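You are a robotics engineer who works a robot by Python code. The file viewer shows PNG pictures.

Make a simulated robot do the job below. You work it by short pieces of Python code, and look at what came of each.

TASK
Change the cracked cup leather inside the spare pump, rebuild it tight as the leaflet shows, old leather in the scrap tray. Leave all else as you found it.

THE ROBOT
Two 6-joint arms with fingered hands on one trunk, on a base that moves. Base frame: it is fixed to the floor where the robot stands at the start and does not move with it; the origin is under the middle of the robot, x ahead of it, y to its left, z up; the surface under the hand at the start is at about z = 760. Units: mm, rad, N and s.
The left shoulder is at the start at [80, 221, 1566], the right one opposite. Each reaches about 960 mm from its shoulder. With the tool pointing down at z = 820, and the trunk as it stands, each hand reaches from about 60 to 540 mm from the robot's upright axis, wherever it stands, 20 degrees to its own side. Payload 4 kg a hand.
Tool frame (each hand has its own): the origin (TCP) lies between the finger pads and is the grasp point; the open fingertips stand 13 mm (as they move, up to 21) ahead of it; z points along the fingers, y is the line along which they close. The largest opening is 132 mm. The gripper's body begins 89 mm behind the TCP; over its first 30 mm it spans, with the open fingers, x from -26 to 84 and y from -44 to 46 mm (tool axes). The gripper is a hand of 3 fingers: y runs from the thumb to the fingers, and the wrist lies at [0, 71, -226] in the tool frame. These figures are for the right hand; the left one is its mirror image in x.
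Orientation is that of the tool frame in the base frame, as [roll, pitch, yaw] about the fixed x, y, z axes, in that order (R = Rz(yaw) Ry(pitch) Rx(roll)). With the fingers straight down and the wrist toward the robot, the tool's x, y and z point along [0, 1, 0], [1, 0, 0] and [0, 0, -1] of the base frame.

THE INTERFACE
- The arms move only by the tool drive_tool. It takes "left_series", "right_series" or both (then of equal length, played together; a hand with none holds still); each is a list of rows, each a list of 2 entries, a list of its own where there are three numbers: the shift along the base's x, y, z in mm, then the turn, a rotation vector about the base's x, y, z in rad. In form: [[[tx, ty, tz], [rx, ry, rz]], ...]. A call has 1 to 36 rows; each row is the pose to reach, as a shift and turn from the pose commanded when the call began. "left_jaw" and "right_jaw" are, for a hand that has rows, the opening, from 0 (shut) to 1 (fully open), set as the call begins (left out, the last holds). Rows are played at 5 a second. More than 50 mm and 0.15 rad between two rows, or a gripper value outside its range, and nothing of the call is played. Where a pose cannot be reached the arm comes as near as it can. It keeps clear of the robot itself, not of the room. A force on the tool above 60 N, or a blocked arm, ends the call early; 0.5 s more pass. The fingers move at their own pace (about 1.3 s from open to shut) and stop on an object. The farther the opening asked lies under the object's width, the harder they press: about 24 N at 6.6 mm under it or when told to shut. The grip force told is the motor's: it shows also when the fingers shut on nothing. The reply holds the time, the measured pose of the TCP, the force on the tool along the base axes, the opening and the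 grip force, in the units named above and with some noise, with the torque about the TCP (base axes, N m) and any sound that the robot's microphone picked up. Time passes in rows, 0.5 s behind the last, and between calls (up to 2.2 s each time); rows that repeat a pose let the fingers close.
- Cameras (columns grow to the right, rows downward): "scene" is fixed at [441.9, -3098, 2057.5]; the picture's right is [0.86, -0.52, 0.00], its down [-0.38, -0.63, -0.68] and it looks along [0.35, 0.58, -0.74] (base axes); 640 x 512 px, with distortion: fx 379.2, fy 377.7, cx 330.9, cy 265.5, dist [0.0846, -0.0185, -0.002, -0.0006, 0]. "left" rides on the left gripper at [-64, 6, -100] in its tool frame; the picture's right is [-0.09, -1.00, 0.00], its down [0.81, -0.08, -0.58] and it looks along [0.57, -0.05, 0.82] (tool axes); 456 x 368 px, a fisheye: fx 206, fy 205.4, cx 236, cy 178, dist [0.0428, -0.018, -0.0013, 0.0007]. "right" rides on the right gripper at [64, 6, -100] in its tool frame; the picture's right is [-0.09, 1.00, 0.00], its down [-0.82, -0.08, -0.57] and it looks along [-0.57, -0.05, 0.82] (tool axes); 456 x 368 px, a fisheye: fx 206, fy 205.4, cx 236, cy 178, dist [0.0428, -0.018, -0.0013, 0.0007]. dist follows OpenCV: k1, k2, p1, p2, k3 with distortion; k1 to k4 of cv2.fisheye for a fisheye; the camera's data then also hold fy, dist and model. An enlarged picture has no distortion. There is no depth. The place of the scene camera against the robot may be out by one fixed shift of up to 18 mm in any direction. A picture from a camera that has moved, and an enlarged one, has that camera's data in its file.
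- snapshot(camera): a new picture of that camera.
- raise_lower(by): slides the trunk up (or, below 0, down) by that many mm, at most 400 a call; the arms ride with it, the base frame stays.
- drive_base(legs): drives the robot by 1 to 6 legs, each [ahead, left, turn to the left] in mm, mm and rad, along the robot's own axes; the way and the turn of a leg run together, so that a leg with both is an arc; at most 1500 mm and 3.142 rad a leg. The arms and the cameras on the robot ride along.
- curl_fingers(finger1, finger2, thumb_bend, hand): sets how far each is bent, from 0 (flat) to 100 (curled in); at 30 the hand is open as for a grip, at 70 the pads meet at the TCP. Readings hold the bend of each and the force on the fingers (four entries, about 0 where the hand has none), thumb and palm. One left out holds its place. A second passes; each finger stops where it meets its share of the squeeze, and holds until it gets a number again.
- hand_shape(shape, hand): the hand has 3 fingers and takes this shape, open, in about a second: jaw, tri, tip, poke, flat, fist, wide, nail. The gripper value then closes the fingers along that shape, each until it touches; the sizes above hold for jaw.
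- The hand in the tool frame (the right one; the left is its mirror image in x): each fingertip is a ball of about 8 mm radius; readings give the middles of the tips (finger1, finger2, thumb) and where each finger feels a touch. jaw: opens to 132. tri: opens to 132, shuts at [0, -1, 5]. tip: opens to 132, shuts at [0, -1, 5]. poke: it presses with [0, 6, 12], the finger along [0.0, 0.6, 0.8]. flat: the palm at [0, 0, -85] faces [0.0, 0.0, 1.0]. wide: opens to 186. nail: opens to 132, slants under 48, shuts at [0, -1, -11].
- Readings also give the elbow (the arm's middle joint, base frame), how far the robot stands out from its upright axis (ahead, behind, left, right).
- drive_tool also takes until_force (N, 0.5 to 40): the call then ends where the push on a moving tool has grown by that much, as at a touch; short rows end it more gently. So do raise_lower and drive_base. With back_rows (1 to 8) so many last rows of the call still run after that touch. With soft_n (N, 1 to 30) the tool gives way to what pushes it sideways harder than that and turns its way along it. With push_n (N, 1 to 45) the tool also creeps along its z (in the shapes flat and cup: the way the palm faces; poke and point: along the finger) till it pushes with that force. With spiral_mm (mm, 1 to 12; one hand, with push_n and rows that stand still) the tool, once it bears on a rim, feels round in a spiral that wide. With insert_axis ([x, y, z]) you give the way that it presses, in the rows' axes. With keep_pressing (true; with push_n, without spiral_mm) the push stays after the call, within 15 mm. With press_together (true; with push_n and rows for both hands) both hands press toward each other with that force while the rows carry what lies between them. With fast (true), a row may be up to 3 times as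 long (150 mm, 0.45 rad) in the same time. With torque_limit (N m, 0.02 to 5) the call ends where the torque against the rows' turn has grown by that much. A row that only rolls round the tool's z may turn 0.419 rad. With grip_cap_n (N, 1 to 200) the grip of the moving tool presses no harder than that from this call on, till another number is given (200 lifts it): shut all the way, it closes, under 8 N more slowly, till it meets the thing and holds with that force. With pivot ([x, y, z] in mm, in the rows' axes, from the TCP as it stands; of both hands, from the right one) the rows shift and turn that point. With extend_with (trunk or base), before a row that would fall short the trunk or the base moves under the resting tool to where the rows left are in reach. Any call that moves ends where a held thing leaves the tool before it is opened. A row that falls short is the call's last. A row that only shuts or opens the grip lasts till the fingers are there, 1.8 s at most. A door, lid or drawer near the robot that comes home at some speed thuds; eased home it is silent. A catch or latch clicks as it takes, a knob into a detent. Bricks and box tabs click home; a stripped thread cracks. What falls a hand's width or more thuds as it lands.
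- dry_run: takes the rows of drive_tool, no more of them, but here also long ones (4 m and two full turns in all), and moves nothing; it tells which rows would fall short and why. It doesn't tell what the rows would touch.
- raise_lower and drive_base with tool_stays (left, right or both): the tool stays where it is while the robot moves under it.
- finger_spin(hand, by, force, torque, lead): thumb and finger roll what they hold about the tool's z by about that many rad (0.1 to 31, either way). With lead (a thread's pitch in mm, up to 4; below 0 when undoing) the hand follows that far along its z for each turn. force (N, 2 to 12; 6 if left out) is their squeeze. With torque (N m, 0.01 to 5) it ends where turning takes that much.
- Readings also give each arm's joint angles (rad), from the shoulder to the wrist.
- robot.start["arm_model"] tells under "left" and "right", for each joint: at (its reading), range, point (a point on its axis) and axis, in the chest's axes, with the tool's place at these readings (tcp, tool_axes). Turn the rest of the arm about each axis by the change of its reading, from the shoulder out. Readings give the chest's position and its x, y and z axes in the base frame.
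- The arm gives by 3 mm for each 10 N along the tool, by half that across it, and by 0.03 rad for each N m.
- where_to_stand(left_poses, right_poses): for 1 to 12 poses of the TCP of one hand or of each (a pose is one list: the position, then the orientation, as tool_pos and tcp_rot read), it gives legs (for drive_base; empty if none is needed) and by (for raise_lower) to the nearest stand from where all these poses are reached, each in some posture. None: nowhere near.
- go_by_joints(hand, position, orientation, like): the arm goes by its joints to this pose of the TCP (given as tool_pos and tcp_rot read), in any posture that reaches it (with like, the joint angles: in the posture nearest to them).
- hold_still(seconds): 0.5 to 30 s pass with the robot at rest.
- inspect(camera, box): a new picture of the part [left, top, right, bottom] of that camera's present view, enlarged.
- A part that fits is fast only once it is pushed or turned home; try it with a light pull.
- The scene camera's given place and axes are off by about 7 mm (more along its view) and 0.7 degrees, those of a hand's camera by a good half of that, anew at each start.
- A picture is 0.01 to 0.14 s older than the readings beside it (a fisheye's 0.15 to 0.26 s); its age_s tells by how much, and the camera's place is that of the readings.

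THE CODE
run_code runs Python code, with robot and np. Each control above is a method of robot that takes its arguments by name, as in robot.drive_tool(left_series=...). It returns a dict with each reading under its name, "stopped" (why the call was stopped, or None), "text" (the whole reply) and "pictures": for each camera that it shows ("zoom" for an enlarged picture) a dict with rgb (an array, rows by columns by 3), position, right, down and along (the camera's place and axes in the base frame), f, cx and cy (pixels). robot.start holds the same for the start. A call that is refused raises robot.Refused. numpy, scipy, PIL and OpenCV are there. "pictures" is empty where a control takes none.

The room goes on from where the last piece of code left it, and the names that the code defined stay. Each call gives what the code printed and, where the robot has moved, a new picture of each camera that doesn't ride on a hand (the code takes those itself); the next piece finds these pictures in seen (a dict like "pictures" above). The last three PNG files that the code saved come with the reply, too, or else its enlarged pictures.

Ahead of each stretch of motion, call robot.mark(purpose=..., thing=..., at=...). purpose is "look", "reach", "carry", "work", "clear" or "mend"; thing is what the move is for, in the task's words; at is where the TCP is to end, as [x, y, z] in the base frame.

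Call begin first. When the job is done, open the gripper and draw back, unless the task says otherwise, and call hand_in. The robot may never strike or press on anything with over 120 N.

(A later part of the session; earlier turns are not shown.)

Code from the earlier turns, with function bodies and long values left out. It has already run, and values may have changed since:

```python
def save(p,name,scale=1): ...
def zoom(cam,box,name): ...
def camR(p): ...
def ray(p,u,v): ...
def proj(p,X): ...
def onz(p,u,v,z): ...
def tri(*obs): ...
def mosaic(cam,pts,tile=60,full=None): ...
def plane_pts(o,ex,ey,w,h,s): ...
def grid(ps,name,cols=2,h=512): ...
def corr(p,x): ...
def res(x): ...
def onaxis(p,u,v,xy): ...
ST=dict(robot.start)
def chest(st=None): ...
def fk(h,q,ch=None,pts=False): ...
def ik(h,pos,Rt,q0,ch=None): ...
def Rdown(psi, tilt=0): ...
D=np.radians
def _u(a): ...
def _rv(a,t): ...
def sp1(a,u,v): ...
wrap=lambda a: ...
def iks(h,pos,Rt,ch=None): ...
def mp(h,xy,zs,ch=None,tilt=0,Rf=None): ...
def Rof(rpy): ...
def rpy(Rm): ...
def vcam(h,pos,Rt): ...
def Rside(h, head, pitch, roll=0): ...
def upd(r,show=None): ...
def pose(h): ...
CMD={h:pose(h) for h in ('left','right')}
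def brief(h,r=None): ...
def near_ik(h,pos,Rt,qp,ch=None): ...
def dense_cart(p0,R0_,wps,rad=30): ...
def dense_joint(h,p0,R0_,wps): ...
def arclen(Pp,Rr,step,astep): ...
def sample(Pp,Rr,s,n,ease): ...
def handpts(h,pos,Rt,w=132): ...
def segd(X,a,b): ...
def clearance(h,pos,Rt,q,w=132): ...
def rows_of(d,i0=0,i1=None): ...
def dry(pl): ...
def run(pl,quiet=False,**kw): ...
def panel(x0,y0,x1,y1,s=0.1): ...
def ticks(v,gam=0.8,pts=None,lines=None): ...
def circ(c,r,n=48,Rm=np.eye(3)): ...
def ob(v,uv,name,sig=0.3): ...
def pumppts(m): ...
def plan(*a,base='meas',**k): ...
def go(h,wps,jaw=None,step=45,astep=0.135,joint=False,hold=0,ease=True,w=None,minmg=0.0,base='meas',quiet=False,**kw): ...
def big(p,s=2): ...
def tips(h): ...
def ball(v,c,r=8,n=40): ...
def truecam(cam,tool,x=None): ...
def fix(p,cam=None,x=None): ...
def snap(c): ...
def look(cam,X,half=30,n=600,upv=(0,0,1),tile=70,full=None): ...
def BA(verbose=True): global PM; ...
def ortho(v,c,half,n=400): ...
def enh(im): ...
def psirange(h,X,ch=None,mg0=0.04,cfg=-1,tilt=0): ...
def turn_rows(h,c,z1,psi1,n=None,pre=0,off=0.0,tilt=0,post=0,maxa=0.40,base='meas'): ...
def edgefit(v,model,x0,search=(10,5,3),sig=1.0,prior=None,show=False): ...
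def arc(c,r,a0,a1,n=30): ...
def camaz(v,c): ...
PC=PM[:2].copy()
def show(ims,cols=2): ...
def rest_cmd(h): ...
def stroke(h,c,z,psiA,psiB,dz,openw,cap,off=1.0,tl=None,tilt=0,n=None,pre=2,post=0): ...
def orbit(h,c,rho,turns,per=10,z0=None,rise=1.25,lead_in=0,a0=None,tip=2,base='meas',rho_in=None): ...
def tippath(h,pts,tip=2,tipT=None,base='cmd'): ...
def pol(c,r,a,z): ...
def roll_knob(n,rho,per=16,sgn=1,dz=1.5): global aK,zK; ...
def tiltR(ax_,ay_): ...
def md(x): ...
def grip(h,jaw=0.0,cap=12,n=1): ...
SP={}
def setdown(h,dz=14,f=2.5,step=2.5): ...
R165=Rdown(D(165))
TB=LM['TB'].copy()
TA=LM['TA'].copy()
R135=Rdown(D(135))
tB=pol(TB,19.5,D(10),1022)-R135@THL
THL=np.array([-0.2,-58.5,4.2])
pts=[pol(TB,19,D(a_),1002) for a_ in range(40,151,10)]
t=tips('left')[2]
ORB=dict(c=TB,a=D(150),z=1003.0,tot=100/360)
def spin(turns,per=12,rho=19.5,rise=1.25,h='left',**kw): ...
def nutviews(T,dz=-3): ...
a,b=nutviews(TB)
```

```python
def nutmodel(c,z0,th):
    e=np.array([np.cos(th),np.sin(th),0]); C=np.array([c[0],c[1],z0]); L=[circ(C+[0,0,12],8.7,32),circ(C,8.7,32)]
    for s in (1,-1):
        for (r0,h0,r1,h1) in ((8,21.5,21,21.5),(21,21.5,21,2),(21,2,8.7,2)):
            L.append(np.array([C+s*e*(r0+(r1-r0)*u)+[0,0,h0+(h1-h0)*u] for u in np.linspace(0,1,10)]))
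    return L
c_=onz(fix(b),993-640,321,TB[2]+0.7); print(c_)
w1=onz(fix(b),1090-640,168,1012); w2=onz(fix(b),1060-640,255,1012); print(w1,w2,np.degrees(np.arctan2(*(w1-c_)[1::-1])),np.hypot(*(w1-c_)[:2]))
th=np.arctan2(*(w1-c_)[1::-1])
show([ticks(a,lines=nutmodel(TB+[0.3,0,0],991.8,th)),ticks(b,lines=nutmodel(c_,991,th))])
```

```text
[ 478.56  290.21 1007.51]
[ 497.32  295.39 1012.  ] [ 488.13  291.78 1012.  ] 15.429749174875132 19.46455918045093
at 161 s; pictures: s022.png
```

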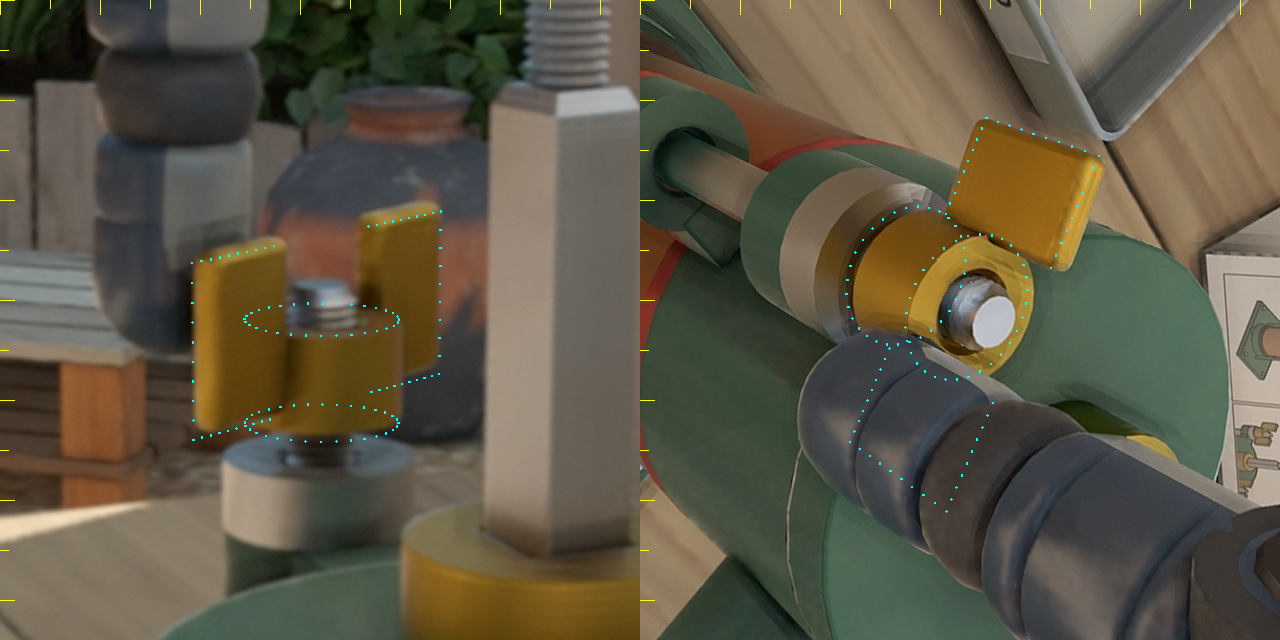

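```python
pts=[pol(TB,19,D(a_),ORB['z']) for a_ in (165,180,192)]+[pol(TB,20,D(190),ORB['z']+9),pol(TB,20,D(188),ORB['z']+22)]
r=run(tippath('left',pts,tipT=THL),quiet=True)
cB=np.array([478.2,290.4]); R140=Rdown(D(140))
robot.mark(purpose='reach',thing='left wing nut',at=[*cB,1005])
r=go('left',[([*cB,1033],R140)],jaw=0.27,step=20,hold=2)
b=look('left',[*cB,1003],half=36,n=640,upv=-R140[:,0]); a=look('right',[*cB,1010],half=36,n=640)
show([ticks(a,lines=nutmodel(TB,992,D(49))),ticks(b,lines=nutmodel(cB,991.3,D(49))+[ball(b,t) for t in tips('left')],pts=[[*cB,1007]])])
```

```text
left rows 7 min margin 0.39@0 max dq 0.05 q [ 0.32 -0.02  0.    1.9   0.58 -1.48  2.19] {'pump': 37, 'rod': 31, 'rodB': 1, 'spout': 59}
left t 164.7 pos [ 478.7  287.9 1034.4] rpy [ 179.9   -0.3 -130.1] F [0.1, 0.6, -0.7] T [0.0, 0.0, 0.0] w 35.2 gf 0.1 ff [0.1, 0.0, 0.0, 0.0, 0.0, 0.0] | stopped: None
   ["left joints allow a turn about the tool's z of: [0.873, -0.698]"]
at 165 s; pictures: scene, s023.png
```

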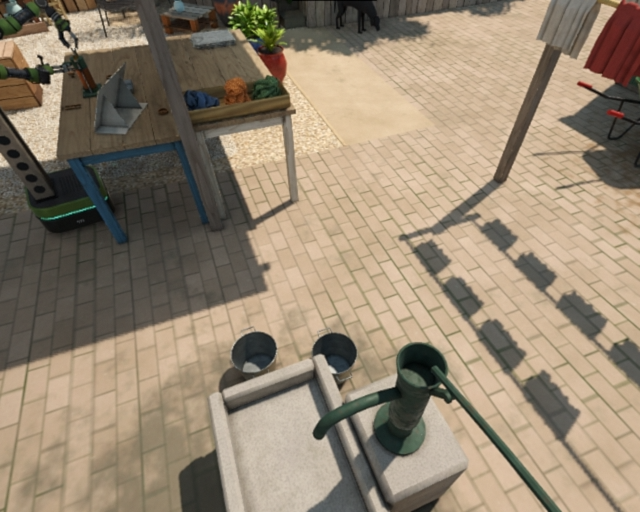

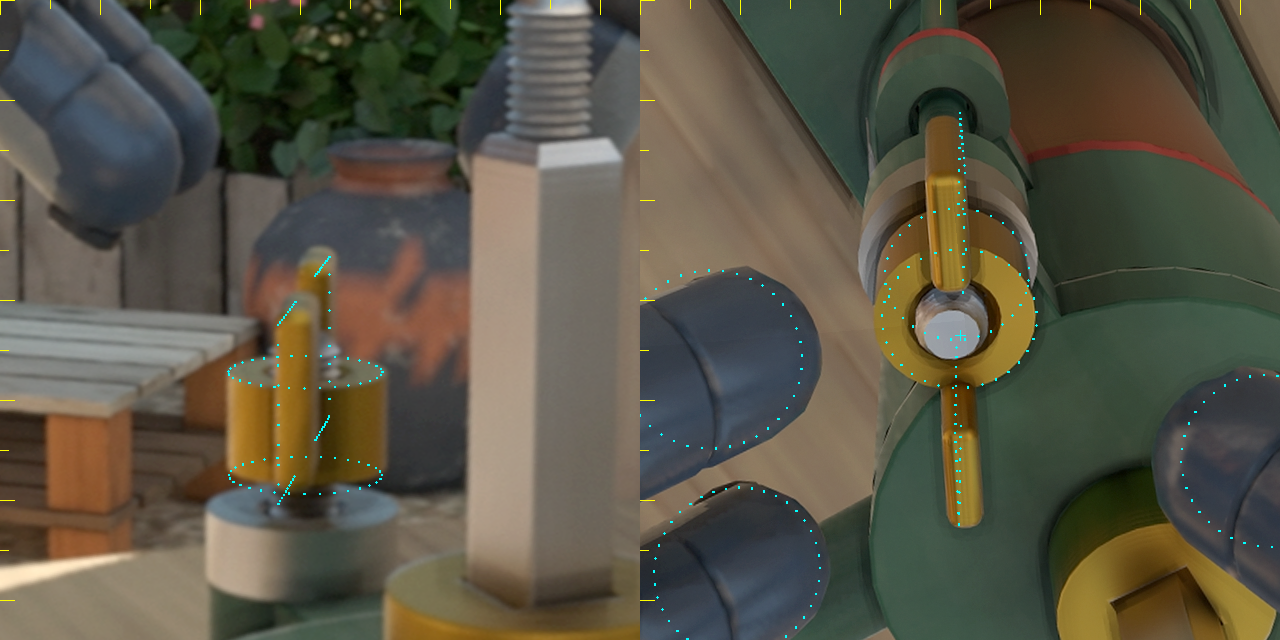

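```python
R142=Rdown(D(142)); pN=np.array([477.7,290.8,1005.3])-2.2*R142[:,1]
r=go('left',[(pN,R142)],step=12,hold=1)
r=grip('left',cap=10)
robot.mark(purpose='carry',thing='left wing nut, to the table',at=[467,457,773])
GN={}; GN['B']=pose('left')
r=go('left',[(pose('left')[0]+[0,0,24],R142)],step=8,until_force=5)
b=look('left',pose('left')[0]-[0,0,10],half=36,n=640,upv=-R142[:,0]); a=look('right',[*cB,1012],half=36,n=640)
NBa,NBb=a,b
show([ticks(a,pts=[TB]),ticks(b,lines=[ball(b,t) for t in tips('left')],pts=[[*cB,1007]])])
```

```text
left rows 5 min margin 0.54@0 max dq 0.03 q [ 0.31 -0.04  0.    1.84  0.57 -1.39  2.18] {'pump': 17, 'rod': 32, 'rodB': -5, 'spout': 39}
left t 165.9 pos [ 479.9  289.4 1006.1] rpy [-179.9   -0.1 -127.9] F [-0.1, -0.6, -0.8] T [0.02, 0.02, 0.0] w 35.5 gf 0.1 ff [0.0, 0.0, 0.0, 0.0, 0.0, 0.0] | stopped: None
   ["left joints allow a turn about the tool's z of: [0.873, -0.698]"]
left t 167.6 pos [ 480.1  288.9 1006. ] rpy [-179.9   -0.1 -128.1] F [0.7, -0.4, -0.1] T [0.01, -0.04, 0.0] w 9.7 gf 9.6 ff [4.7, 4.7, 0.0, 0.0, 9.3, 0.0] | stopped: None
   ["left joints allow a turn about the tool's z of: [0.873, -0.698]"]
   tips [[-11.7, 13.4, 5.7], [12.4, 12.4, 5.0], [-0.3, -11.6, 3.0]]
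left rows 5 min margin 0.55@4 max dq 0.02 q [ 0.31 -0.03  0.    1.9   0.57 -1.45  2.22] {'pump': 20, 'rod': 32, 'rodB': -14, 'spout': 42}
left t 169.1 pos [ 480.5  291.8 1030.5] rpy [ 179.9    0.5 -128.1] F [0.5, 1.1, 0.0] T [0.02, 0.04, -0.01] w 9.9 gf 10.0 ff [5.3, 5.2, 0.0, 0.0, 8.3, 0.0] | stopped: None
   ["left joints allow a turn about the tool's z of: [0.873, -0.698]"]
at 169 s; pictures: scene, s024.png
```

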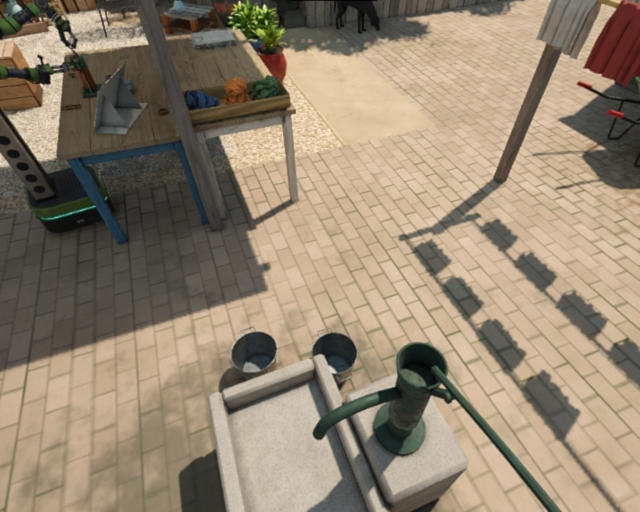

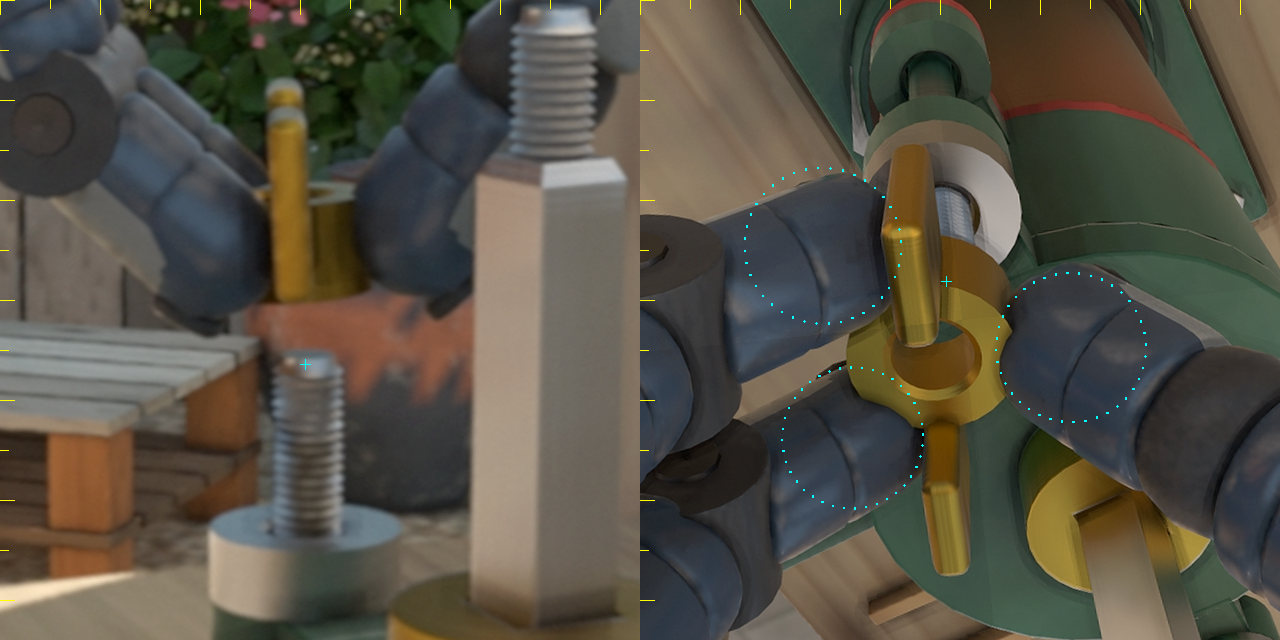

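```python
def put(h,name,xy,Rt,ztouch,via,openw,f=2.5,pre=9):
    go(h,via+[([xy[0],xy[1],ztouch+70],Rt,45),([xy[0],xy[1],ztouch+pre],Rt)])
    r=setdown(h,pre+6,f=f); assert r['stopped'],'no touch'
    SP[name]=pose(h)
    robot.mark(purpose='clear',thing=name,at=list(SP[name][0]+[0,0,60]))
    r=upd(robot.drive_tool(**{h+'_series':[[[0,0,0.5],[0,0,0]]],h+'_jaw':openw/132},grip_cap_n=200)); brief(h)
put('left','left wing nut',(467,457),R165,776,[([478,380,1040],Rdown(D(150)),50)],34)
b=look('left',pose('left')[0]-[0,0,8],half=36,n=640,upv=-R165[:,0]); PV={'left wing nut':b}
show([ticks(b,lines=[ball(b,t) for t in tips('left')]),big(snap('left'))])
```

```text
left rows 9 min margin 0.52@1 max dq 0.20 q [ 0.67  0.26  0.    0.79  0.83 -0.78  1.68] {'pump': 55, 'rod': 57, 'rodB': 7, 'table': 11}
left t 171.4 pos [465.1 456.5 781.8] rpy [-179.7   -0.4 -105.1] F [1.0, -0.8, -0.7] T [-0.01, 0.01, 0.03] w 9.7 gf 10.2 ff [5.7, 5.2, 0.1, 0.0, 8.1, 0.0] | stopped: None
   ["left joints allow a turn about the tool's z of: [0.698, -0.524]"]
left t 173.0 pos [466.4 457.3 774.8] rpy [-179.9   -0.4 -105.1] F [-0.6, 0.2, 0.2] T [0.0, 0.02, 0.01] w 9.8 gf 9.9 ff [7.1, 5.4, 0.0, 0.0, 8.4, 0.0] | stopped: stopped in row 6 (left hand): the force on the tool changed by as much as was asked; the commanded pose now lies on the row's line, as far along as the tool got
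   ["left joints allow a turn about the tool's z of: [0.524, -0.524]", "stopped in row 6 (left hand): the force on the tool changed by as much as was asked; the commanded pose now lies on the row's line, as far along as the tool got"]
left t 174.2 pos [465.6 457.8 775.9] rpy [-179.7   -0.4 -105.1] F [0.3, -0.7, -0.8] T [-0.01, 0.02, -0.02] w 34.6 gf 0.1 ff [0.0, 0.0, 0.0, 0.0, 0.0, 0.0] | stopped: None
at 174 s; pictures: scene, s025.png
```

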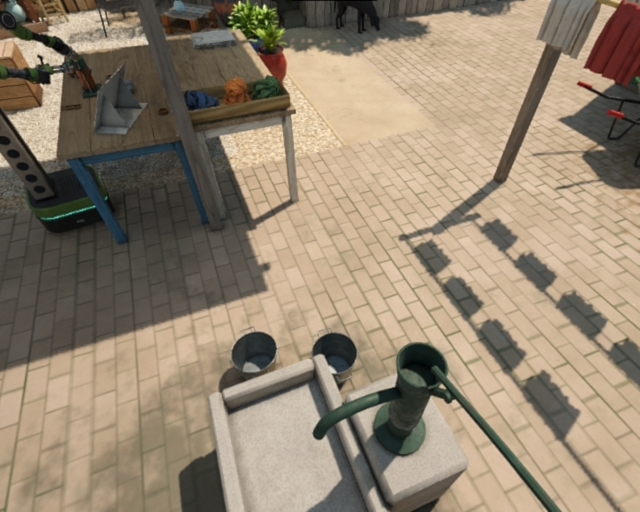

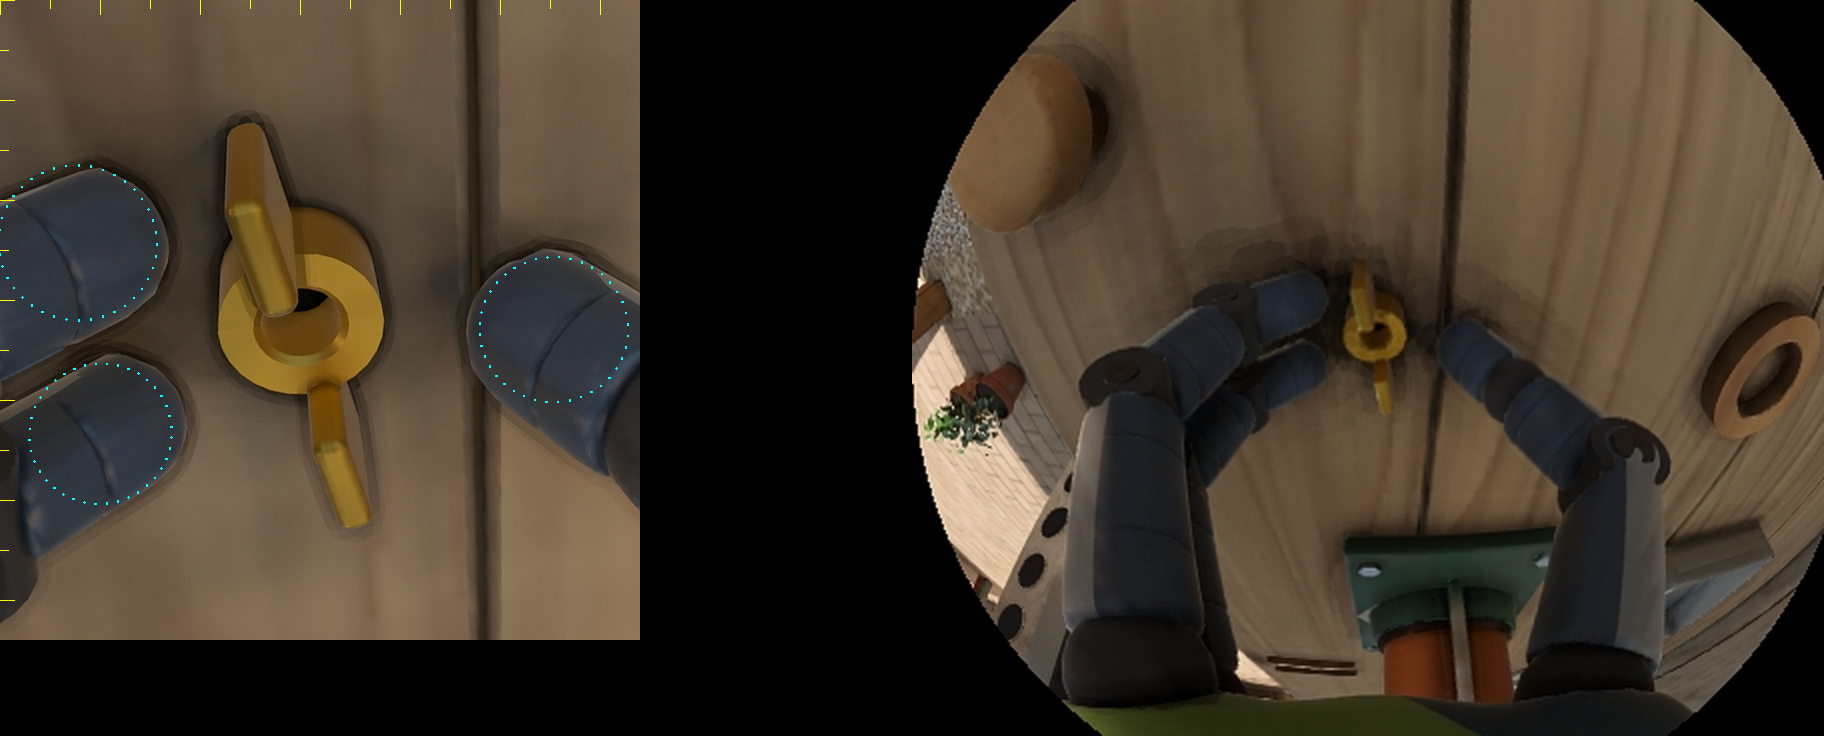

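```python
tA=pol(TA,19.5,D(10),1024)-R140@THL
robot.mark(purpose='reach',thing='right wing nut',at=list(tA-[0,0,20]))
p_=pose('left')[0]
r=go('left',[(p_+[0,0,70],R165,35),([420,380,1060],Rdown(D(150)),60),([385,260,1085],R140,40),(tA+[0,-4,35],R140,15),(tA,R140)],jaw=0.76,hold=1)
print(ST['left_fingertips'],tips('left')[2],pol(TA,19.5,D(10),1024))
a,b=nutviews(TA)
```

```text
left rows 14 min margin 0.32@9 max dq 0.25 q [ 0.14 -0.2   0.    2.06  0.51 -1.38  2.33] {'pump': 35, 'rod': 27, 'rodA': 3, 'rodB': 38, 'spout': 42, 'table': 26}
left t 177.6 pos [ 431.1  216.4 1025.9] rpy [ 179.9    0.2 -129.5] F [0.8, -0.2, -0.7] T [0.0, 0.01, 0.01] w 100.4 gf 0.1 ff [0.0, 0.1, 0.0, 0.0, 0.0, 0.0] | stopped: None
   ["left joints allow a turn about the tool's z of: [1.047, -0.524]"]
[[-12.8, 57.7, 5.5], [12.0, 57.0, 4.8], [0.0, -59.9, 4.8]] [ 477.3   178.28 1021.  ] [ 476.14  180.06 1024.  ]
at 178 s; pictures: scene, s026.png
```

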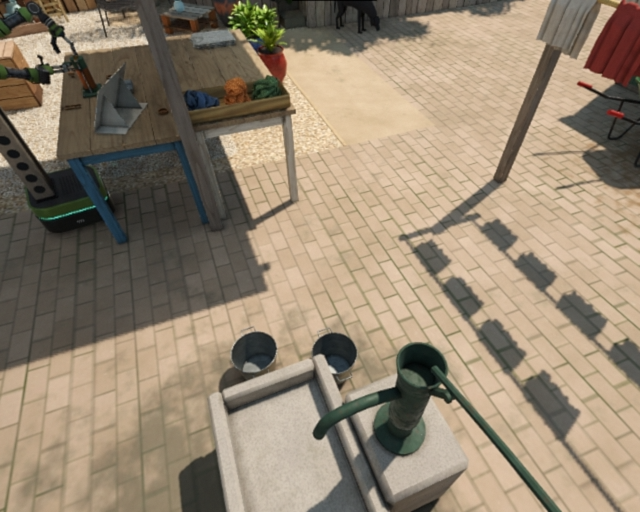

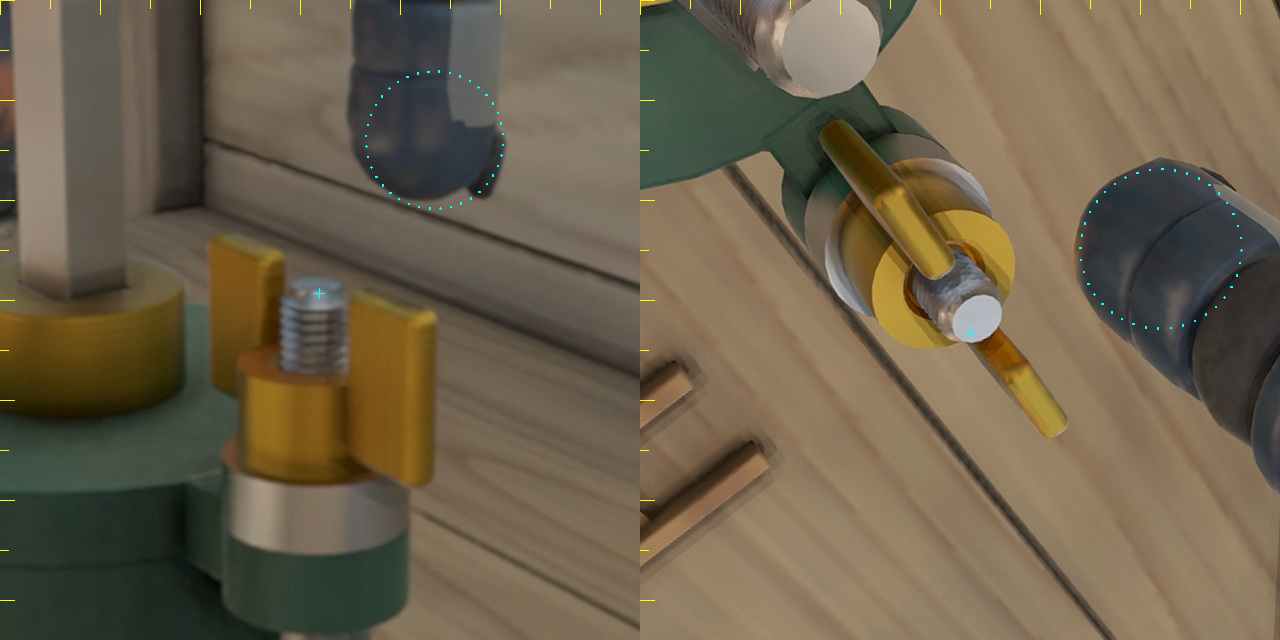

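```python
cA=onz(fix(b),977-640,318,1007); print(cA); cA=np.array([(cA[0]*2+TA[0])/3,(cA[1]*2+TA[1])/3,1007])
robot.mark(purpose='work',thing='right wing nut: undo',at=list(tA-[0,0,20]))
THL=np.array([0,-58.5,4.4]); CMD['left']=pose('left')
pts=[pol(cA,19.5,D(10),1013),pol(cA,19.5,D(16),1005),pol(cA,19,D(28),1003)]+[pol(cA,19,D(a_),1003) for a_ in (42,54,66,80,98,120,148)]
pts+=[pol(cA,19,D(148+30*i),1003+1.25*i/12) for i in range(1,25)]
r=run(tippath('left',pts,tipT=THL))
ORB=dict(c=cA,a=D(148),z=1005.5,tot=2.29)
spin(2.0,rho=19); a,b=nutviews(TA)
```

```text
[ 458.64  177.61 1007.  ]
left t 184.9 pos [ 397.6  225.1 1012.2] rpy [ 179.9    0.2 -129.4] F [1.8, 1.4, -0.1] T [0.03, 0.01, 0.17] w 99.0 gf 0.0 ff [0.0, 0.0, 0.1, 0.0, 1.7, 0.1] | stopped: None
   ["left joints allow a turn about the tool's z of: [1.047, -0.524]"]
left t 190.2 pos [ 396.6  225.  1013.4] rpy [ 179.9    0.2 -129.5] F [0.9, 0.1, 0.9] T [0.0, 0.01, 0.02] w 100.5 gf 0.1 ff [0.0, 0.1, 0.0, 0.0, 0.1, 0.1] | stopped: None
   ["left joints allow a turn about the tool's z of: [1.047, -0.524]"]
thumb [ 442.1   187.45 1009.81] rho 18.9 az 148 (cmd 148) turns 4.29
at 190 s; pictures: scene, s027.png
```

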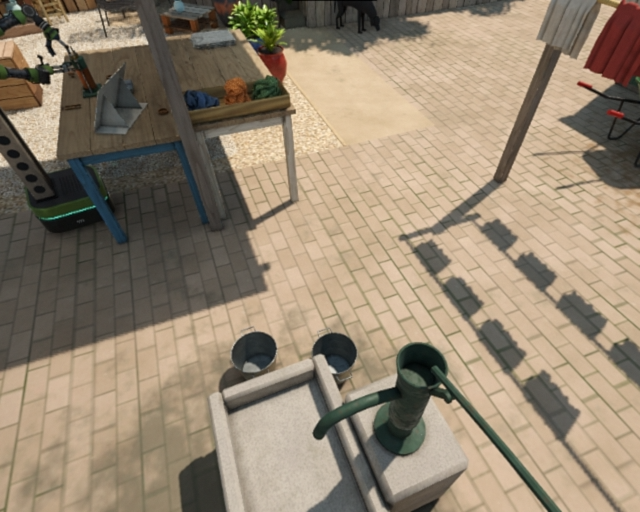

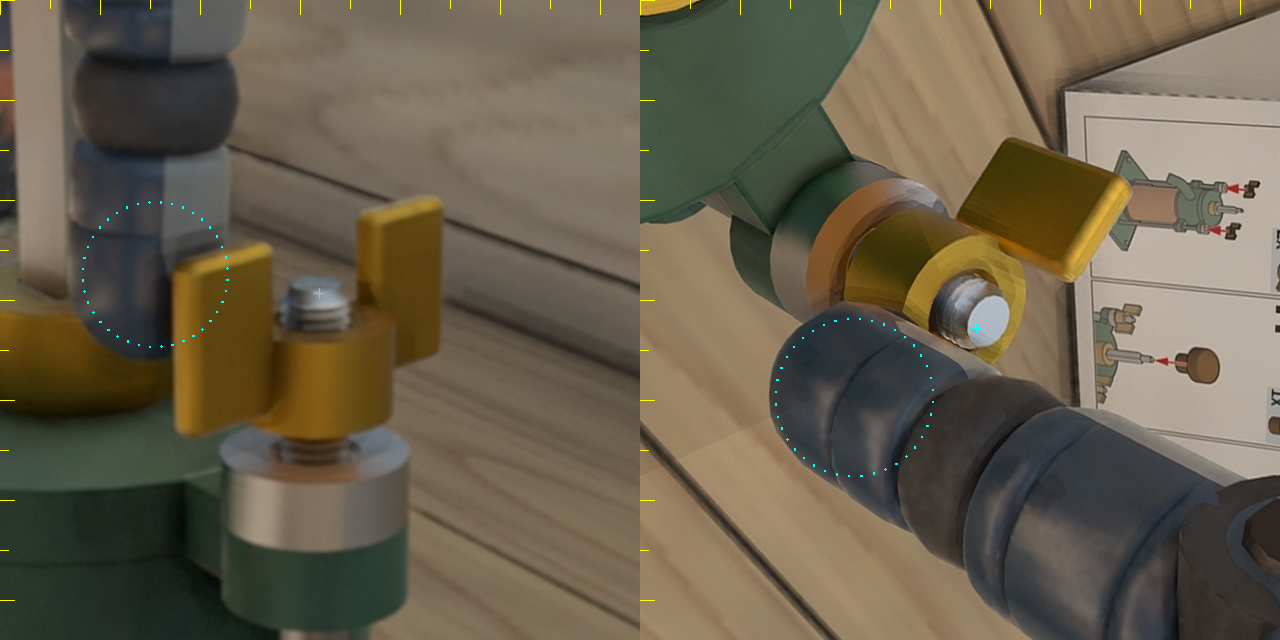

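```python
pts=[pol(cA,19,D(a_),ORB['z']) for a_ in (166,184,197)]+[pol(cA,20,D(195),ORB['z']+9),pol(cA,20,D(193),ORB['z']+22)]
r=run(tippath('left',pts,tipT=THL),quiet=True)
R142=Rdown(D(142))
robot.mark(purpose='reach',thing='right wing nut',at=[*cA[:2],1005])
r=go('left',[([*(cA[:2]-2*R142[:2,1]),1033],R142)],jaw=0.27,step=20,hold=2)
b=look('left',[*cA[:2],1003],half=36,n=640,upv=-R142[:,0]); a=look('right',[*cA[:2],1010],half=36,n=640)
show([ticks(a,lines=nutmodel(TA,991.5,D(52))),ticks(b,lines=nutmodel(cA,991.3,D(52))+[ball(b,t) for t in tips('left')],pts=[cA])])
```

```text
left rows 7 min margin 0.42@0 max dq 0.05 q [ 0.   -0.12  0.    2.01  0.42 -1.32  2.49] {'pump': 29, 'rod': 21, 'rodA': 1, 'spout': 49}
left t 193.8 pos [ 459.7  173.6 1032.9] rpy [ 180.     0.1 -128.1] F [-0.8, 0.1, -0.1] T [-0.02, -0.01, 0.01] w 35.3 gf 0.1 ff [0.0, 0.1, 0.1, 0.0, 0.1, 0.0] | stopped: None
   ["left joints allow a turn about the tool's z of: [1.047, -0.349]"]
at 194 s; pictures: scene, s028.png
```

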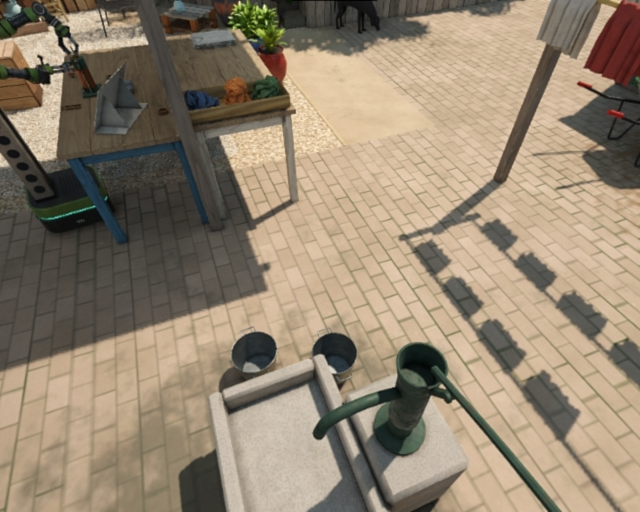

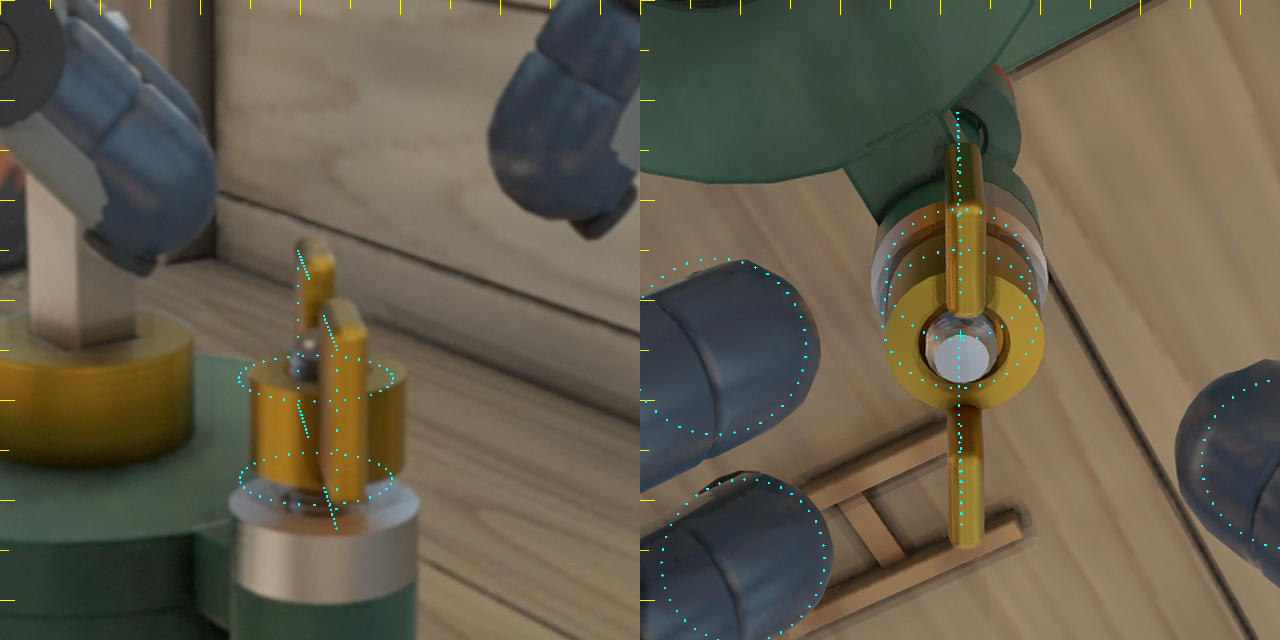

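```python
c_=onz(fix(b),964-640,341,1003); print(c_)
pN=np.array([c_[0],c_[1],1006.0])-2.2*R142[:,1]
r=go('left',[(pN,R142)],step=12,hold=1)
r=grip('left',cap=10); GN['A']=pose('left')
robot.mark(purpose='carry',thing='right wing nut, to the table',at=[458,402,775])
r=go('left',[(pose('left')[0]+[0,0,24],R142)],step=8,until_force=5)
b=look('left',pose('left')[0]-[0,0,10],half=36,n=640,upv=-R142[:,0]); a=look('right',[*TA[:2],1012],half=36,n=640)
show([ticks(a,pts=[TA]),ticks(b,lines=[ball(b,t) for t in tips('left')],pts=[TA])])
```

```text
[ 456.79  174.87 1003.  ]
left rows 5 min margin 0.51@0 max dq 0.03 q [-0.01 -0.14  0.    1.94  0.43 -1.25  2.47] {'pump': 8, 'rod': 20, 'rodA': -4, 'spout': 29}
left t 195.0 pos [ 458.2  176.1 1006.2] rpy [ 180.     0.  -128.1] F [0.2, -0.2, 0.0] T [0.01, -0.02, 0.02] w 35.7 gf 0.1 ff [0.0, 0.0, 0.0, 0.0, 0.0, 0.0] | stopped: None
   ["left joints allow a turn about the tool's z of: [1.222, -0.349]"]
left t 196.6 pos [ 458.6  175.9 1006.2] rpy [ 180.     0.1 -128.1] F [0.4, -1.3, 0.4] T [-0.01, 0.01, 0.01] w 9.9 gf 9.9 ff [3.9, 4.2, 0.0, 0.0, 8.9, 0.1] | stopped: None
   ["left joints allow a turn about the tool's z of: [1.222, -0.349]"]
   tips [[-11.1, 11.4, 5.0], [11.9, 12.2, 5.6], [-0.2, -13.7, 2.9]]
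left rows 5 min margin 0.51@4 max dq 0.02 q [-0.   -0.13  0.    2.    0.42 -1.31  2.49] {'pump': 11, 'rod': 16, 'rodA': -14, 'spout': 33}
left t 198.2 pos [ 458.5  176.7 1029.8] rpy [ 180.     0.1 -128.1] F [0.7, 0.4, 0.2] T [0.0, 0.0, 0.02] w 9.9 gf 10.1 ff [4.4, 4.7, 0.0, 0.0, 8.3, 0.0] | stopped: None
   ["left joints allow a turn about the tool's z of: [1.047, -0.349]"]
at 198 s; pictures: scene, s029.png
```

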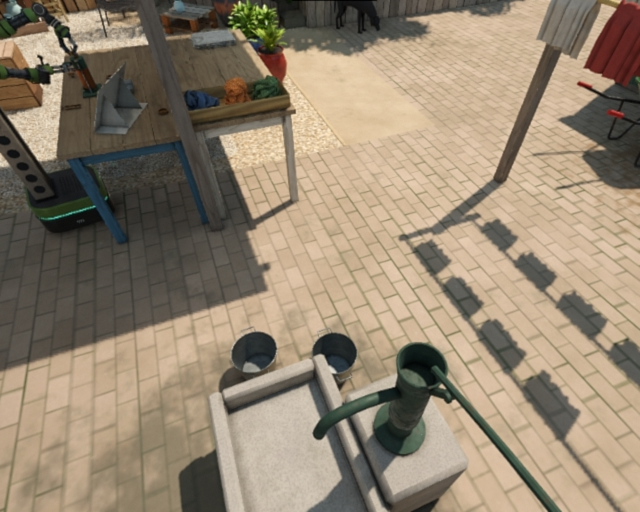

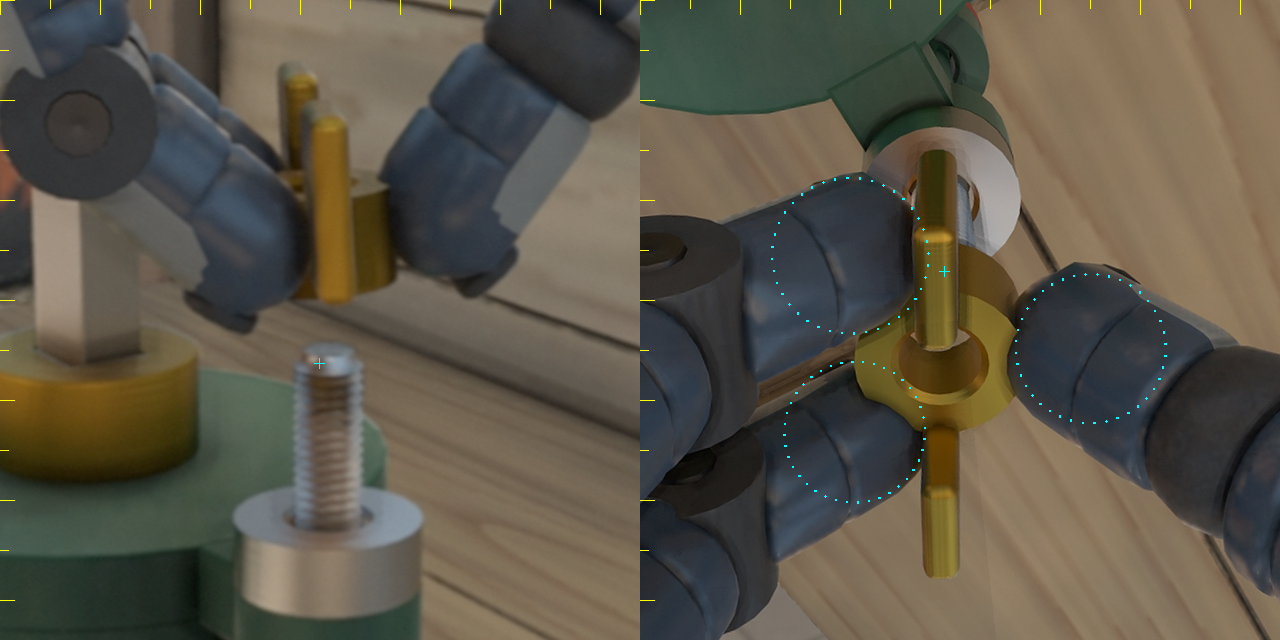

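```python
put('left','right wing nut',(456,398),R165,775,[([440,180,1078],R142,20),([405,260,1085],Rdown(D(148)),40),([435,390,1030],Rdown(D(158)),60)],34,pre=8)
PV['right wing nut']=look('left',pose('left')[0]-[0,0,8],half=36,n=640,upv=-R165[:,0])
R160=Rdown(D(160))
robot.mark(purpose='reach',thing='left spacer',at=[*TB[:2],987])
p_=pose('left')[0]
r=go('left',[(p_+[0,0,70],R165,30),([470,380,1040],R160,50),([*(TB[:2]-2*R160[:2,1]),1042],R160,15),([*(TB[:2]-2*R160[:2,1]),1022],R160)],jaw=0.28,hold=2)
b=look('left',[*TB[:2],990],half=36,n=640,upv=-R160[:,0]); a=look('right',[*TB[:2],995],half=36,n=640)
show([ticks(PV['right wing nut']),ticks(a,pts=[TB],lines=[circ([*TB[:2],986.3],10.5),circ([*TB[:2],978.3],10.5)]),ticks(b,lines=[circ([*TB[:2],986.3],10.5),circ([*TB[:2],978.3],10.5)]+[ball(b,t) for t in tips('left')],pts=[TB])],3)
```

```text
left rows 13 min margin 0.34@2 max dq 0.19 q [ 0.56  0.12  0.    0.98  0.77 -0.74  1.82] {'pump': 49, 'rod': 26, 'rodA': 19, 'rodB': 39, 'table': 9}
left t 201.3 pos [454.2 395.2 783.4] rpy [ 179.9   -0.2 -104.9] F [0.2, -0.1, -1.0] T [-0.02, -0.01, 0.03] w 9.9 gf 10.1 ff [4.8, 4.9, 0.0, 0.1, 8.1, 0.0] | stopped: None
   ["left joints allow a turn about the tool's z of: [1.396, -0.524]"]
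left t 203.0 pos [455.9 397.1 775.1] rpy [ 179.7   -0.2 -104.9] F [-0.1, 0.8, 0.1] T [0.01, 0.02, -0.04] w 10.0 gf 10.0 ff [6.0, 5.0, 0.1, 0.0, 8.3, 0.0] | stopped: stopped in row 6 (left hand): the force on the tool changed by as much as was asked; the commanded pose now lies on the row's line, as far along as the tool got
   ["left joints allow a turn about the tool's z of: [1.222, -0.524]", "stopped in row 6 (left hand): the force on the tool changed by as much as was asked; the commanded pose now lies on the row's line, as far along as the tool got"]
left t 204.5 pos [456.2 396.6 775.1] rpy [ 179.9   -0.2 -104.9] F [0.2, -0.9, -0.2] T [0.01, 0.05, 0.01] w 29.5 gf 0.1 ff [0.0, 0.0, 0.0, 0.1, 0.0, 0.1] | stopped: None
left rows 12 min margin 0.47@8 max dq 0.20 q [ 0.27 -0.08  0.    1.93  0.4  -1.28  2.52] {'pump': 31, 'rod': 40, 'rodB': 2, 'spout': 51, 'table': 24}
left t 207.1 pos [ 479.9  291.3 1020. ] rpy [-179.7    0.2 -110. ] F [-0.9, -0.1, 0.9] T [-0.01, 0.01, 0.0] w 37.6 gf 0.1 ff [0.0, 0.1, 0.1, 0.0, 0.0, 0.0] | stopped: None
   ["left joints allow a turn about the tool's z of: [1.222, -0.349]"]
at 207 s; pictures: scene, s030.png
```

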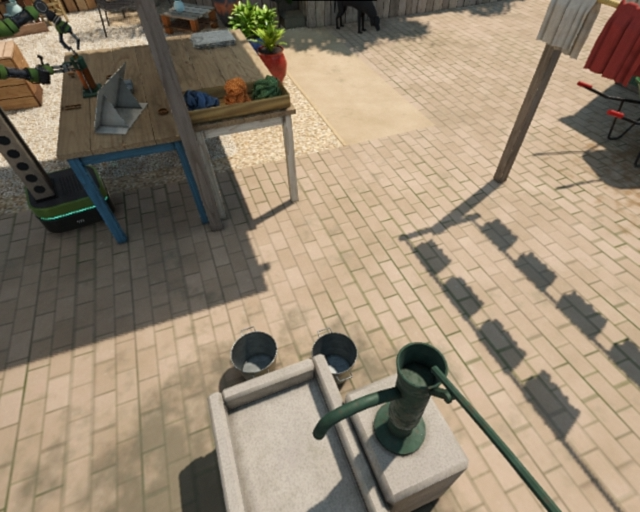

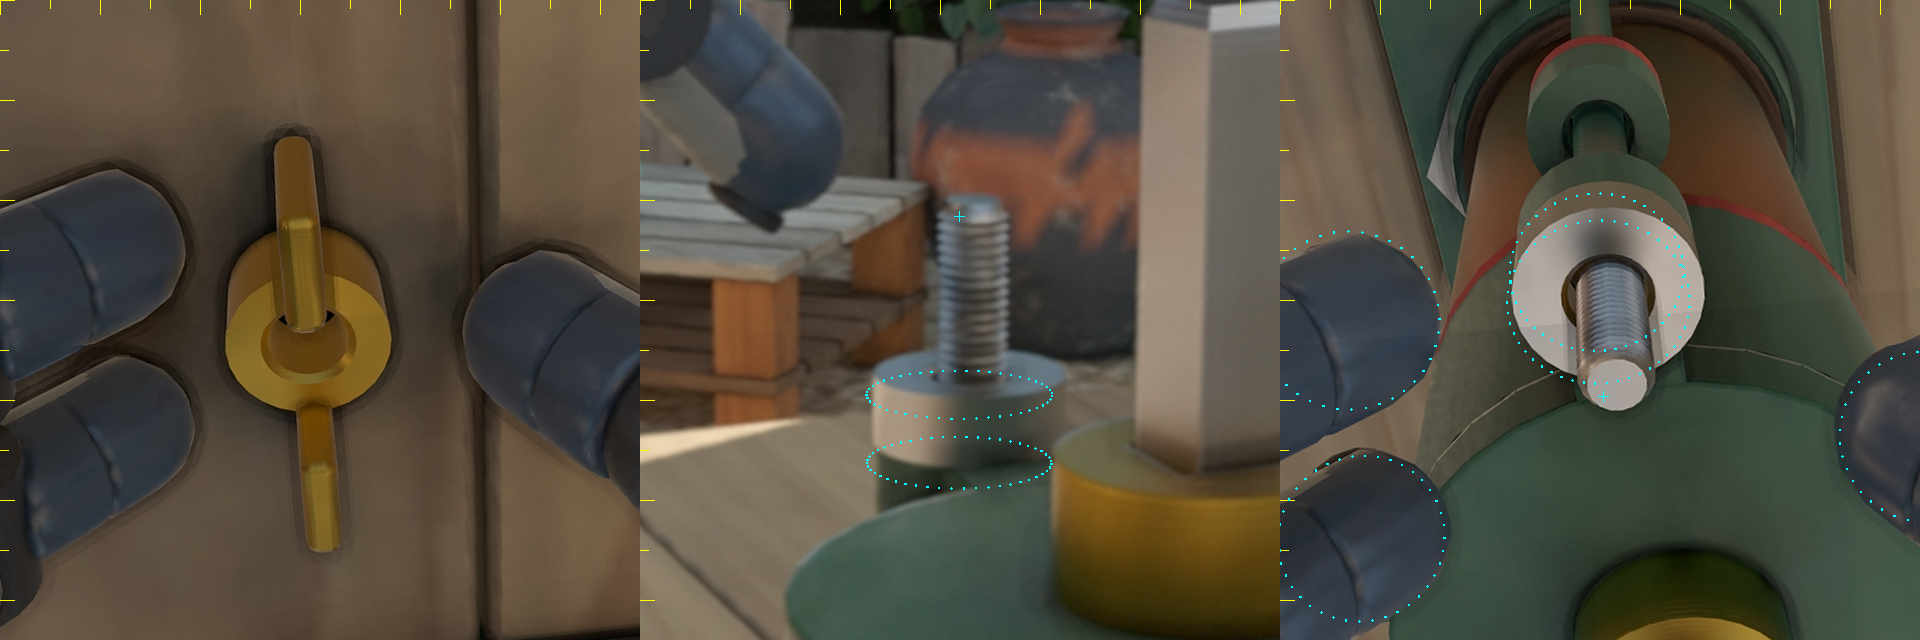

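```python
a=look('right',[*PC,945],half=62,n=640); b=look('right',[*PC,805],half=62,n=640); c=look('right',[385,248,935],half=45,n=640)
H=dict(captop=978.5,seam=969.5,headbot=923.5,gasbot=920.5,barbot=795,boss=791)
show([ticks(a,lines=[circ([*PC,z],41,90) for z in (978.5,969.5,923.5,920.5)],pts=[TA]),ticks(b,lines=[circ([*PC,795],38,90),circ([*PC,790],44,90)]),ticks(c,pts=[pol(PC,110,D(170.2),z) for z in (910,920,930,940,950)])],3)
cp,cR=chest()
def ok(h,X,Rt,dz,dx=0,dy=0):
    so=iks(h,X,Rt,(cp+[dx,dy,dz],cR)); return ''.join(sorted(('A' if q[5]<0 else 'B') for q,m in so if m>0.05)) or '-'
for dz in (-100,-150,-200,-250):
    print('dz',dz)
    for he in (55,65,80):
        print(' right he',he,[ok('right',[*PC,z],Rside('right',D(he),D(5)),dz) for z in (850,890,950,1050,1170,1200)])
    for pit in (15,30,45):
        print(' left front pitch',pit,[ok('left',[*PC,z],Rside('left',D(-10),D(pit)),dz) for z in (830,900,1000,1080)])
    print(' left down',[ok('left',[*PC,z],Rdown(D(150)),dz) for z in (990,1060,1085)],'ring',ok('left',[629,411,778],R160,dz))
```

```text
dz -100
 right he 55 ['AB', 'AB', 'AB', 'A', 'AB', 'AB']
 right he 65 ['-', 'AB', 'AB', 'A', 'AB', 'AB']
 right he 80 ['-', '-', 'AB', 'A', 'AB', 'AB']
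 left front pitch 15 ['AB', 'A', 'A', 'AB']
 left front pitch 30 ['A', 'AB', 'AB', 'AB']
 left front pitch 45 ['AB', 'AB', 'AB', 'AB']
 left down ['AB', 'AB', 'AB'] ring AB
dz -150
 right he 55 ['AB', 'AB', 'A', 'AB', 'AB', 'AB']
 right he 65 ['AB', 'AB', 'A', 'AB', 'AB', 'AB']
 right he 80 ['-', 'AB', 'A', 'A', 'AB', 'AB']
 left front pitch 15 ['A', 'A', 'AB', 'AB']
 left front pitch 30 ['AB', 'AB', 'AB', 'AB']
 left front pitch 45 ['AB', 'AB', 'AB', 'AB']
 left down ['AB', 'AB', 'AB'] ring AB
dz -200
 right he 55 ['AB', 'A', 'A', 'AB', 'AB', 'AB']
 right he 65 ['AB', 'A', 'A', 'AB', 'AB', 'AB']
 right he 80 ['AB', 'A', 'A', 'AB', 'AB', 'AB']
 left front pitch 15 ['A', 'A', 'AB', 'AB']
 left front pitch 30 ['AB', 'AB', 'AB', 'AB']
 left front pitch 45 ['AB', 'AB', 'AB', '-']
 left down ['AB', '-', '-'] ring AB
dz -250
 right he 55 ['A', 'A', 'AB', 'AB', 'AB', 'AB']
 right he 65 ['A', 'A', 'AB', 'AB', 'AB', 'AB']
 right he 80 ['A', 'A', 'A', 'AB', 'AB', 'AB']
 left front pitch 15 ['A', 'AB', 'AB', '-']
 left front pitch 30 ['AB', 'AB', 'AB', '-']
 left front pitch 45 ['AB', 'AB', 'AB', '-']
 left down ['AB', '-', '-'] ring AB
at 207 s; pictures: s031.png
```

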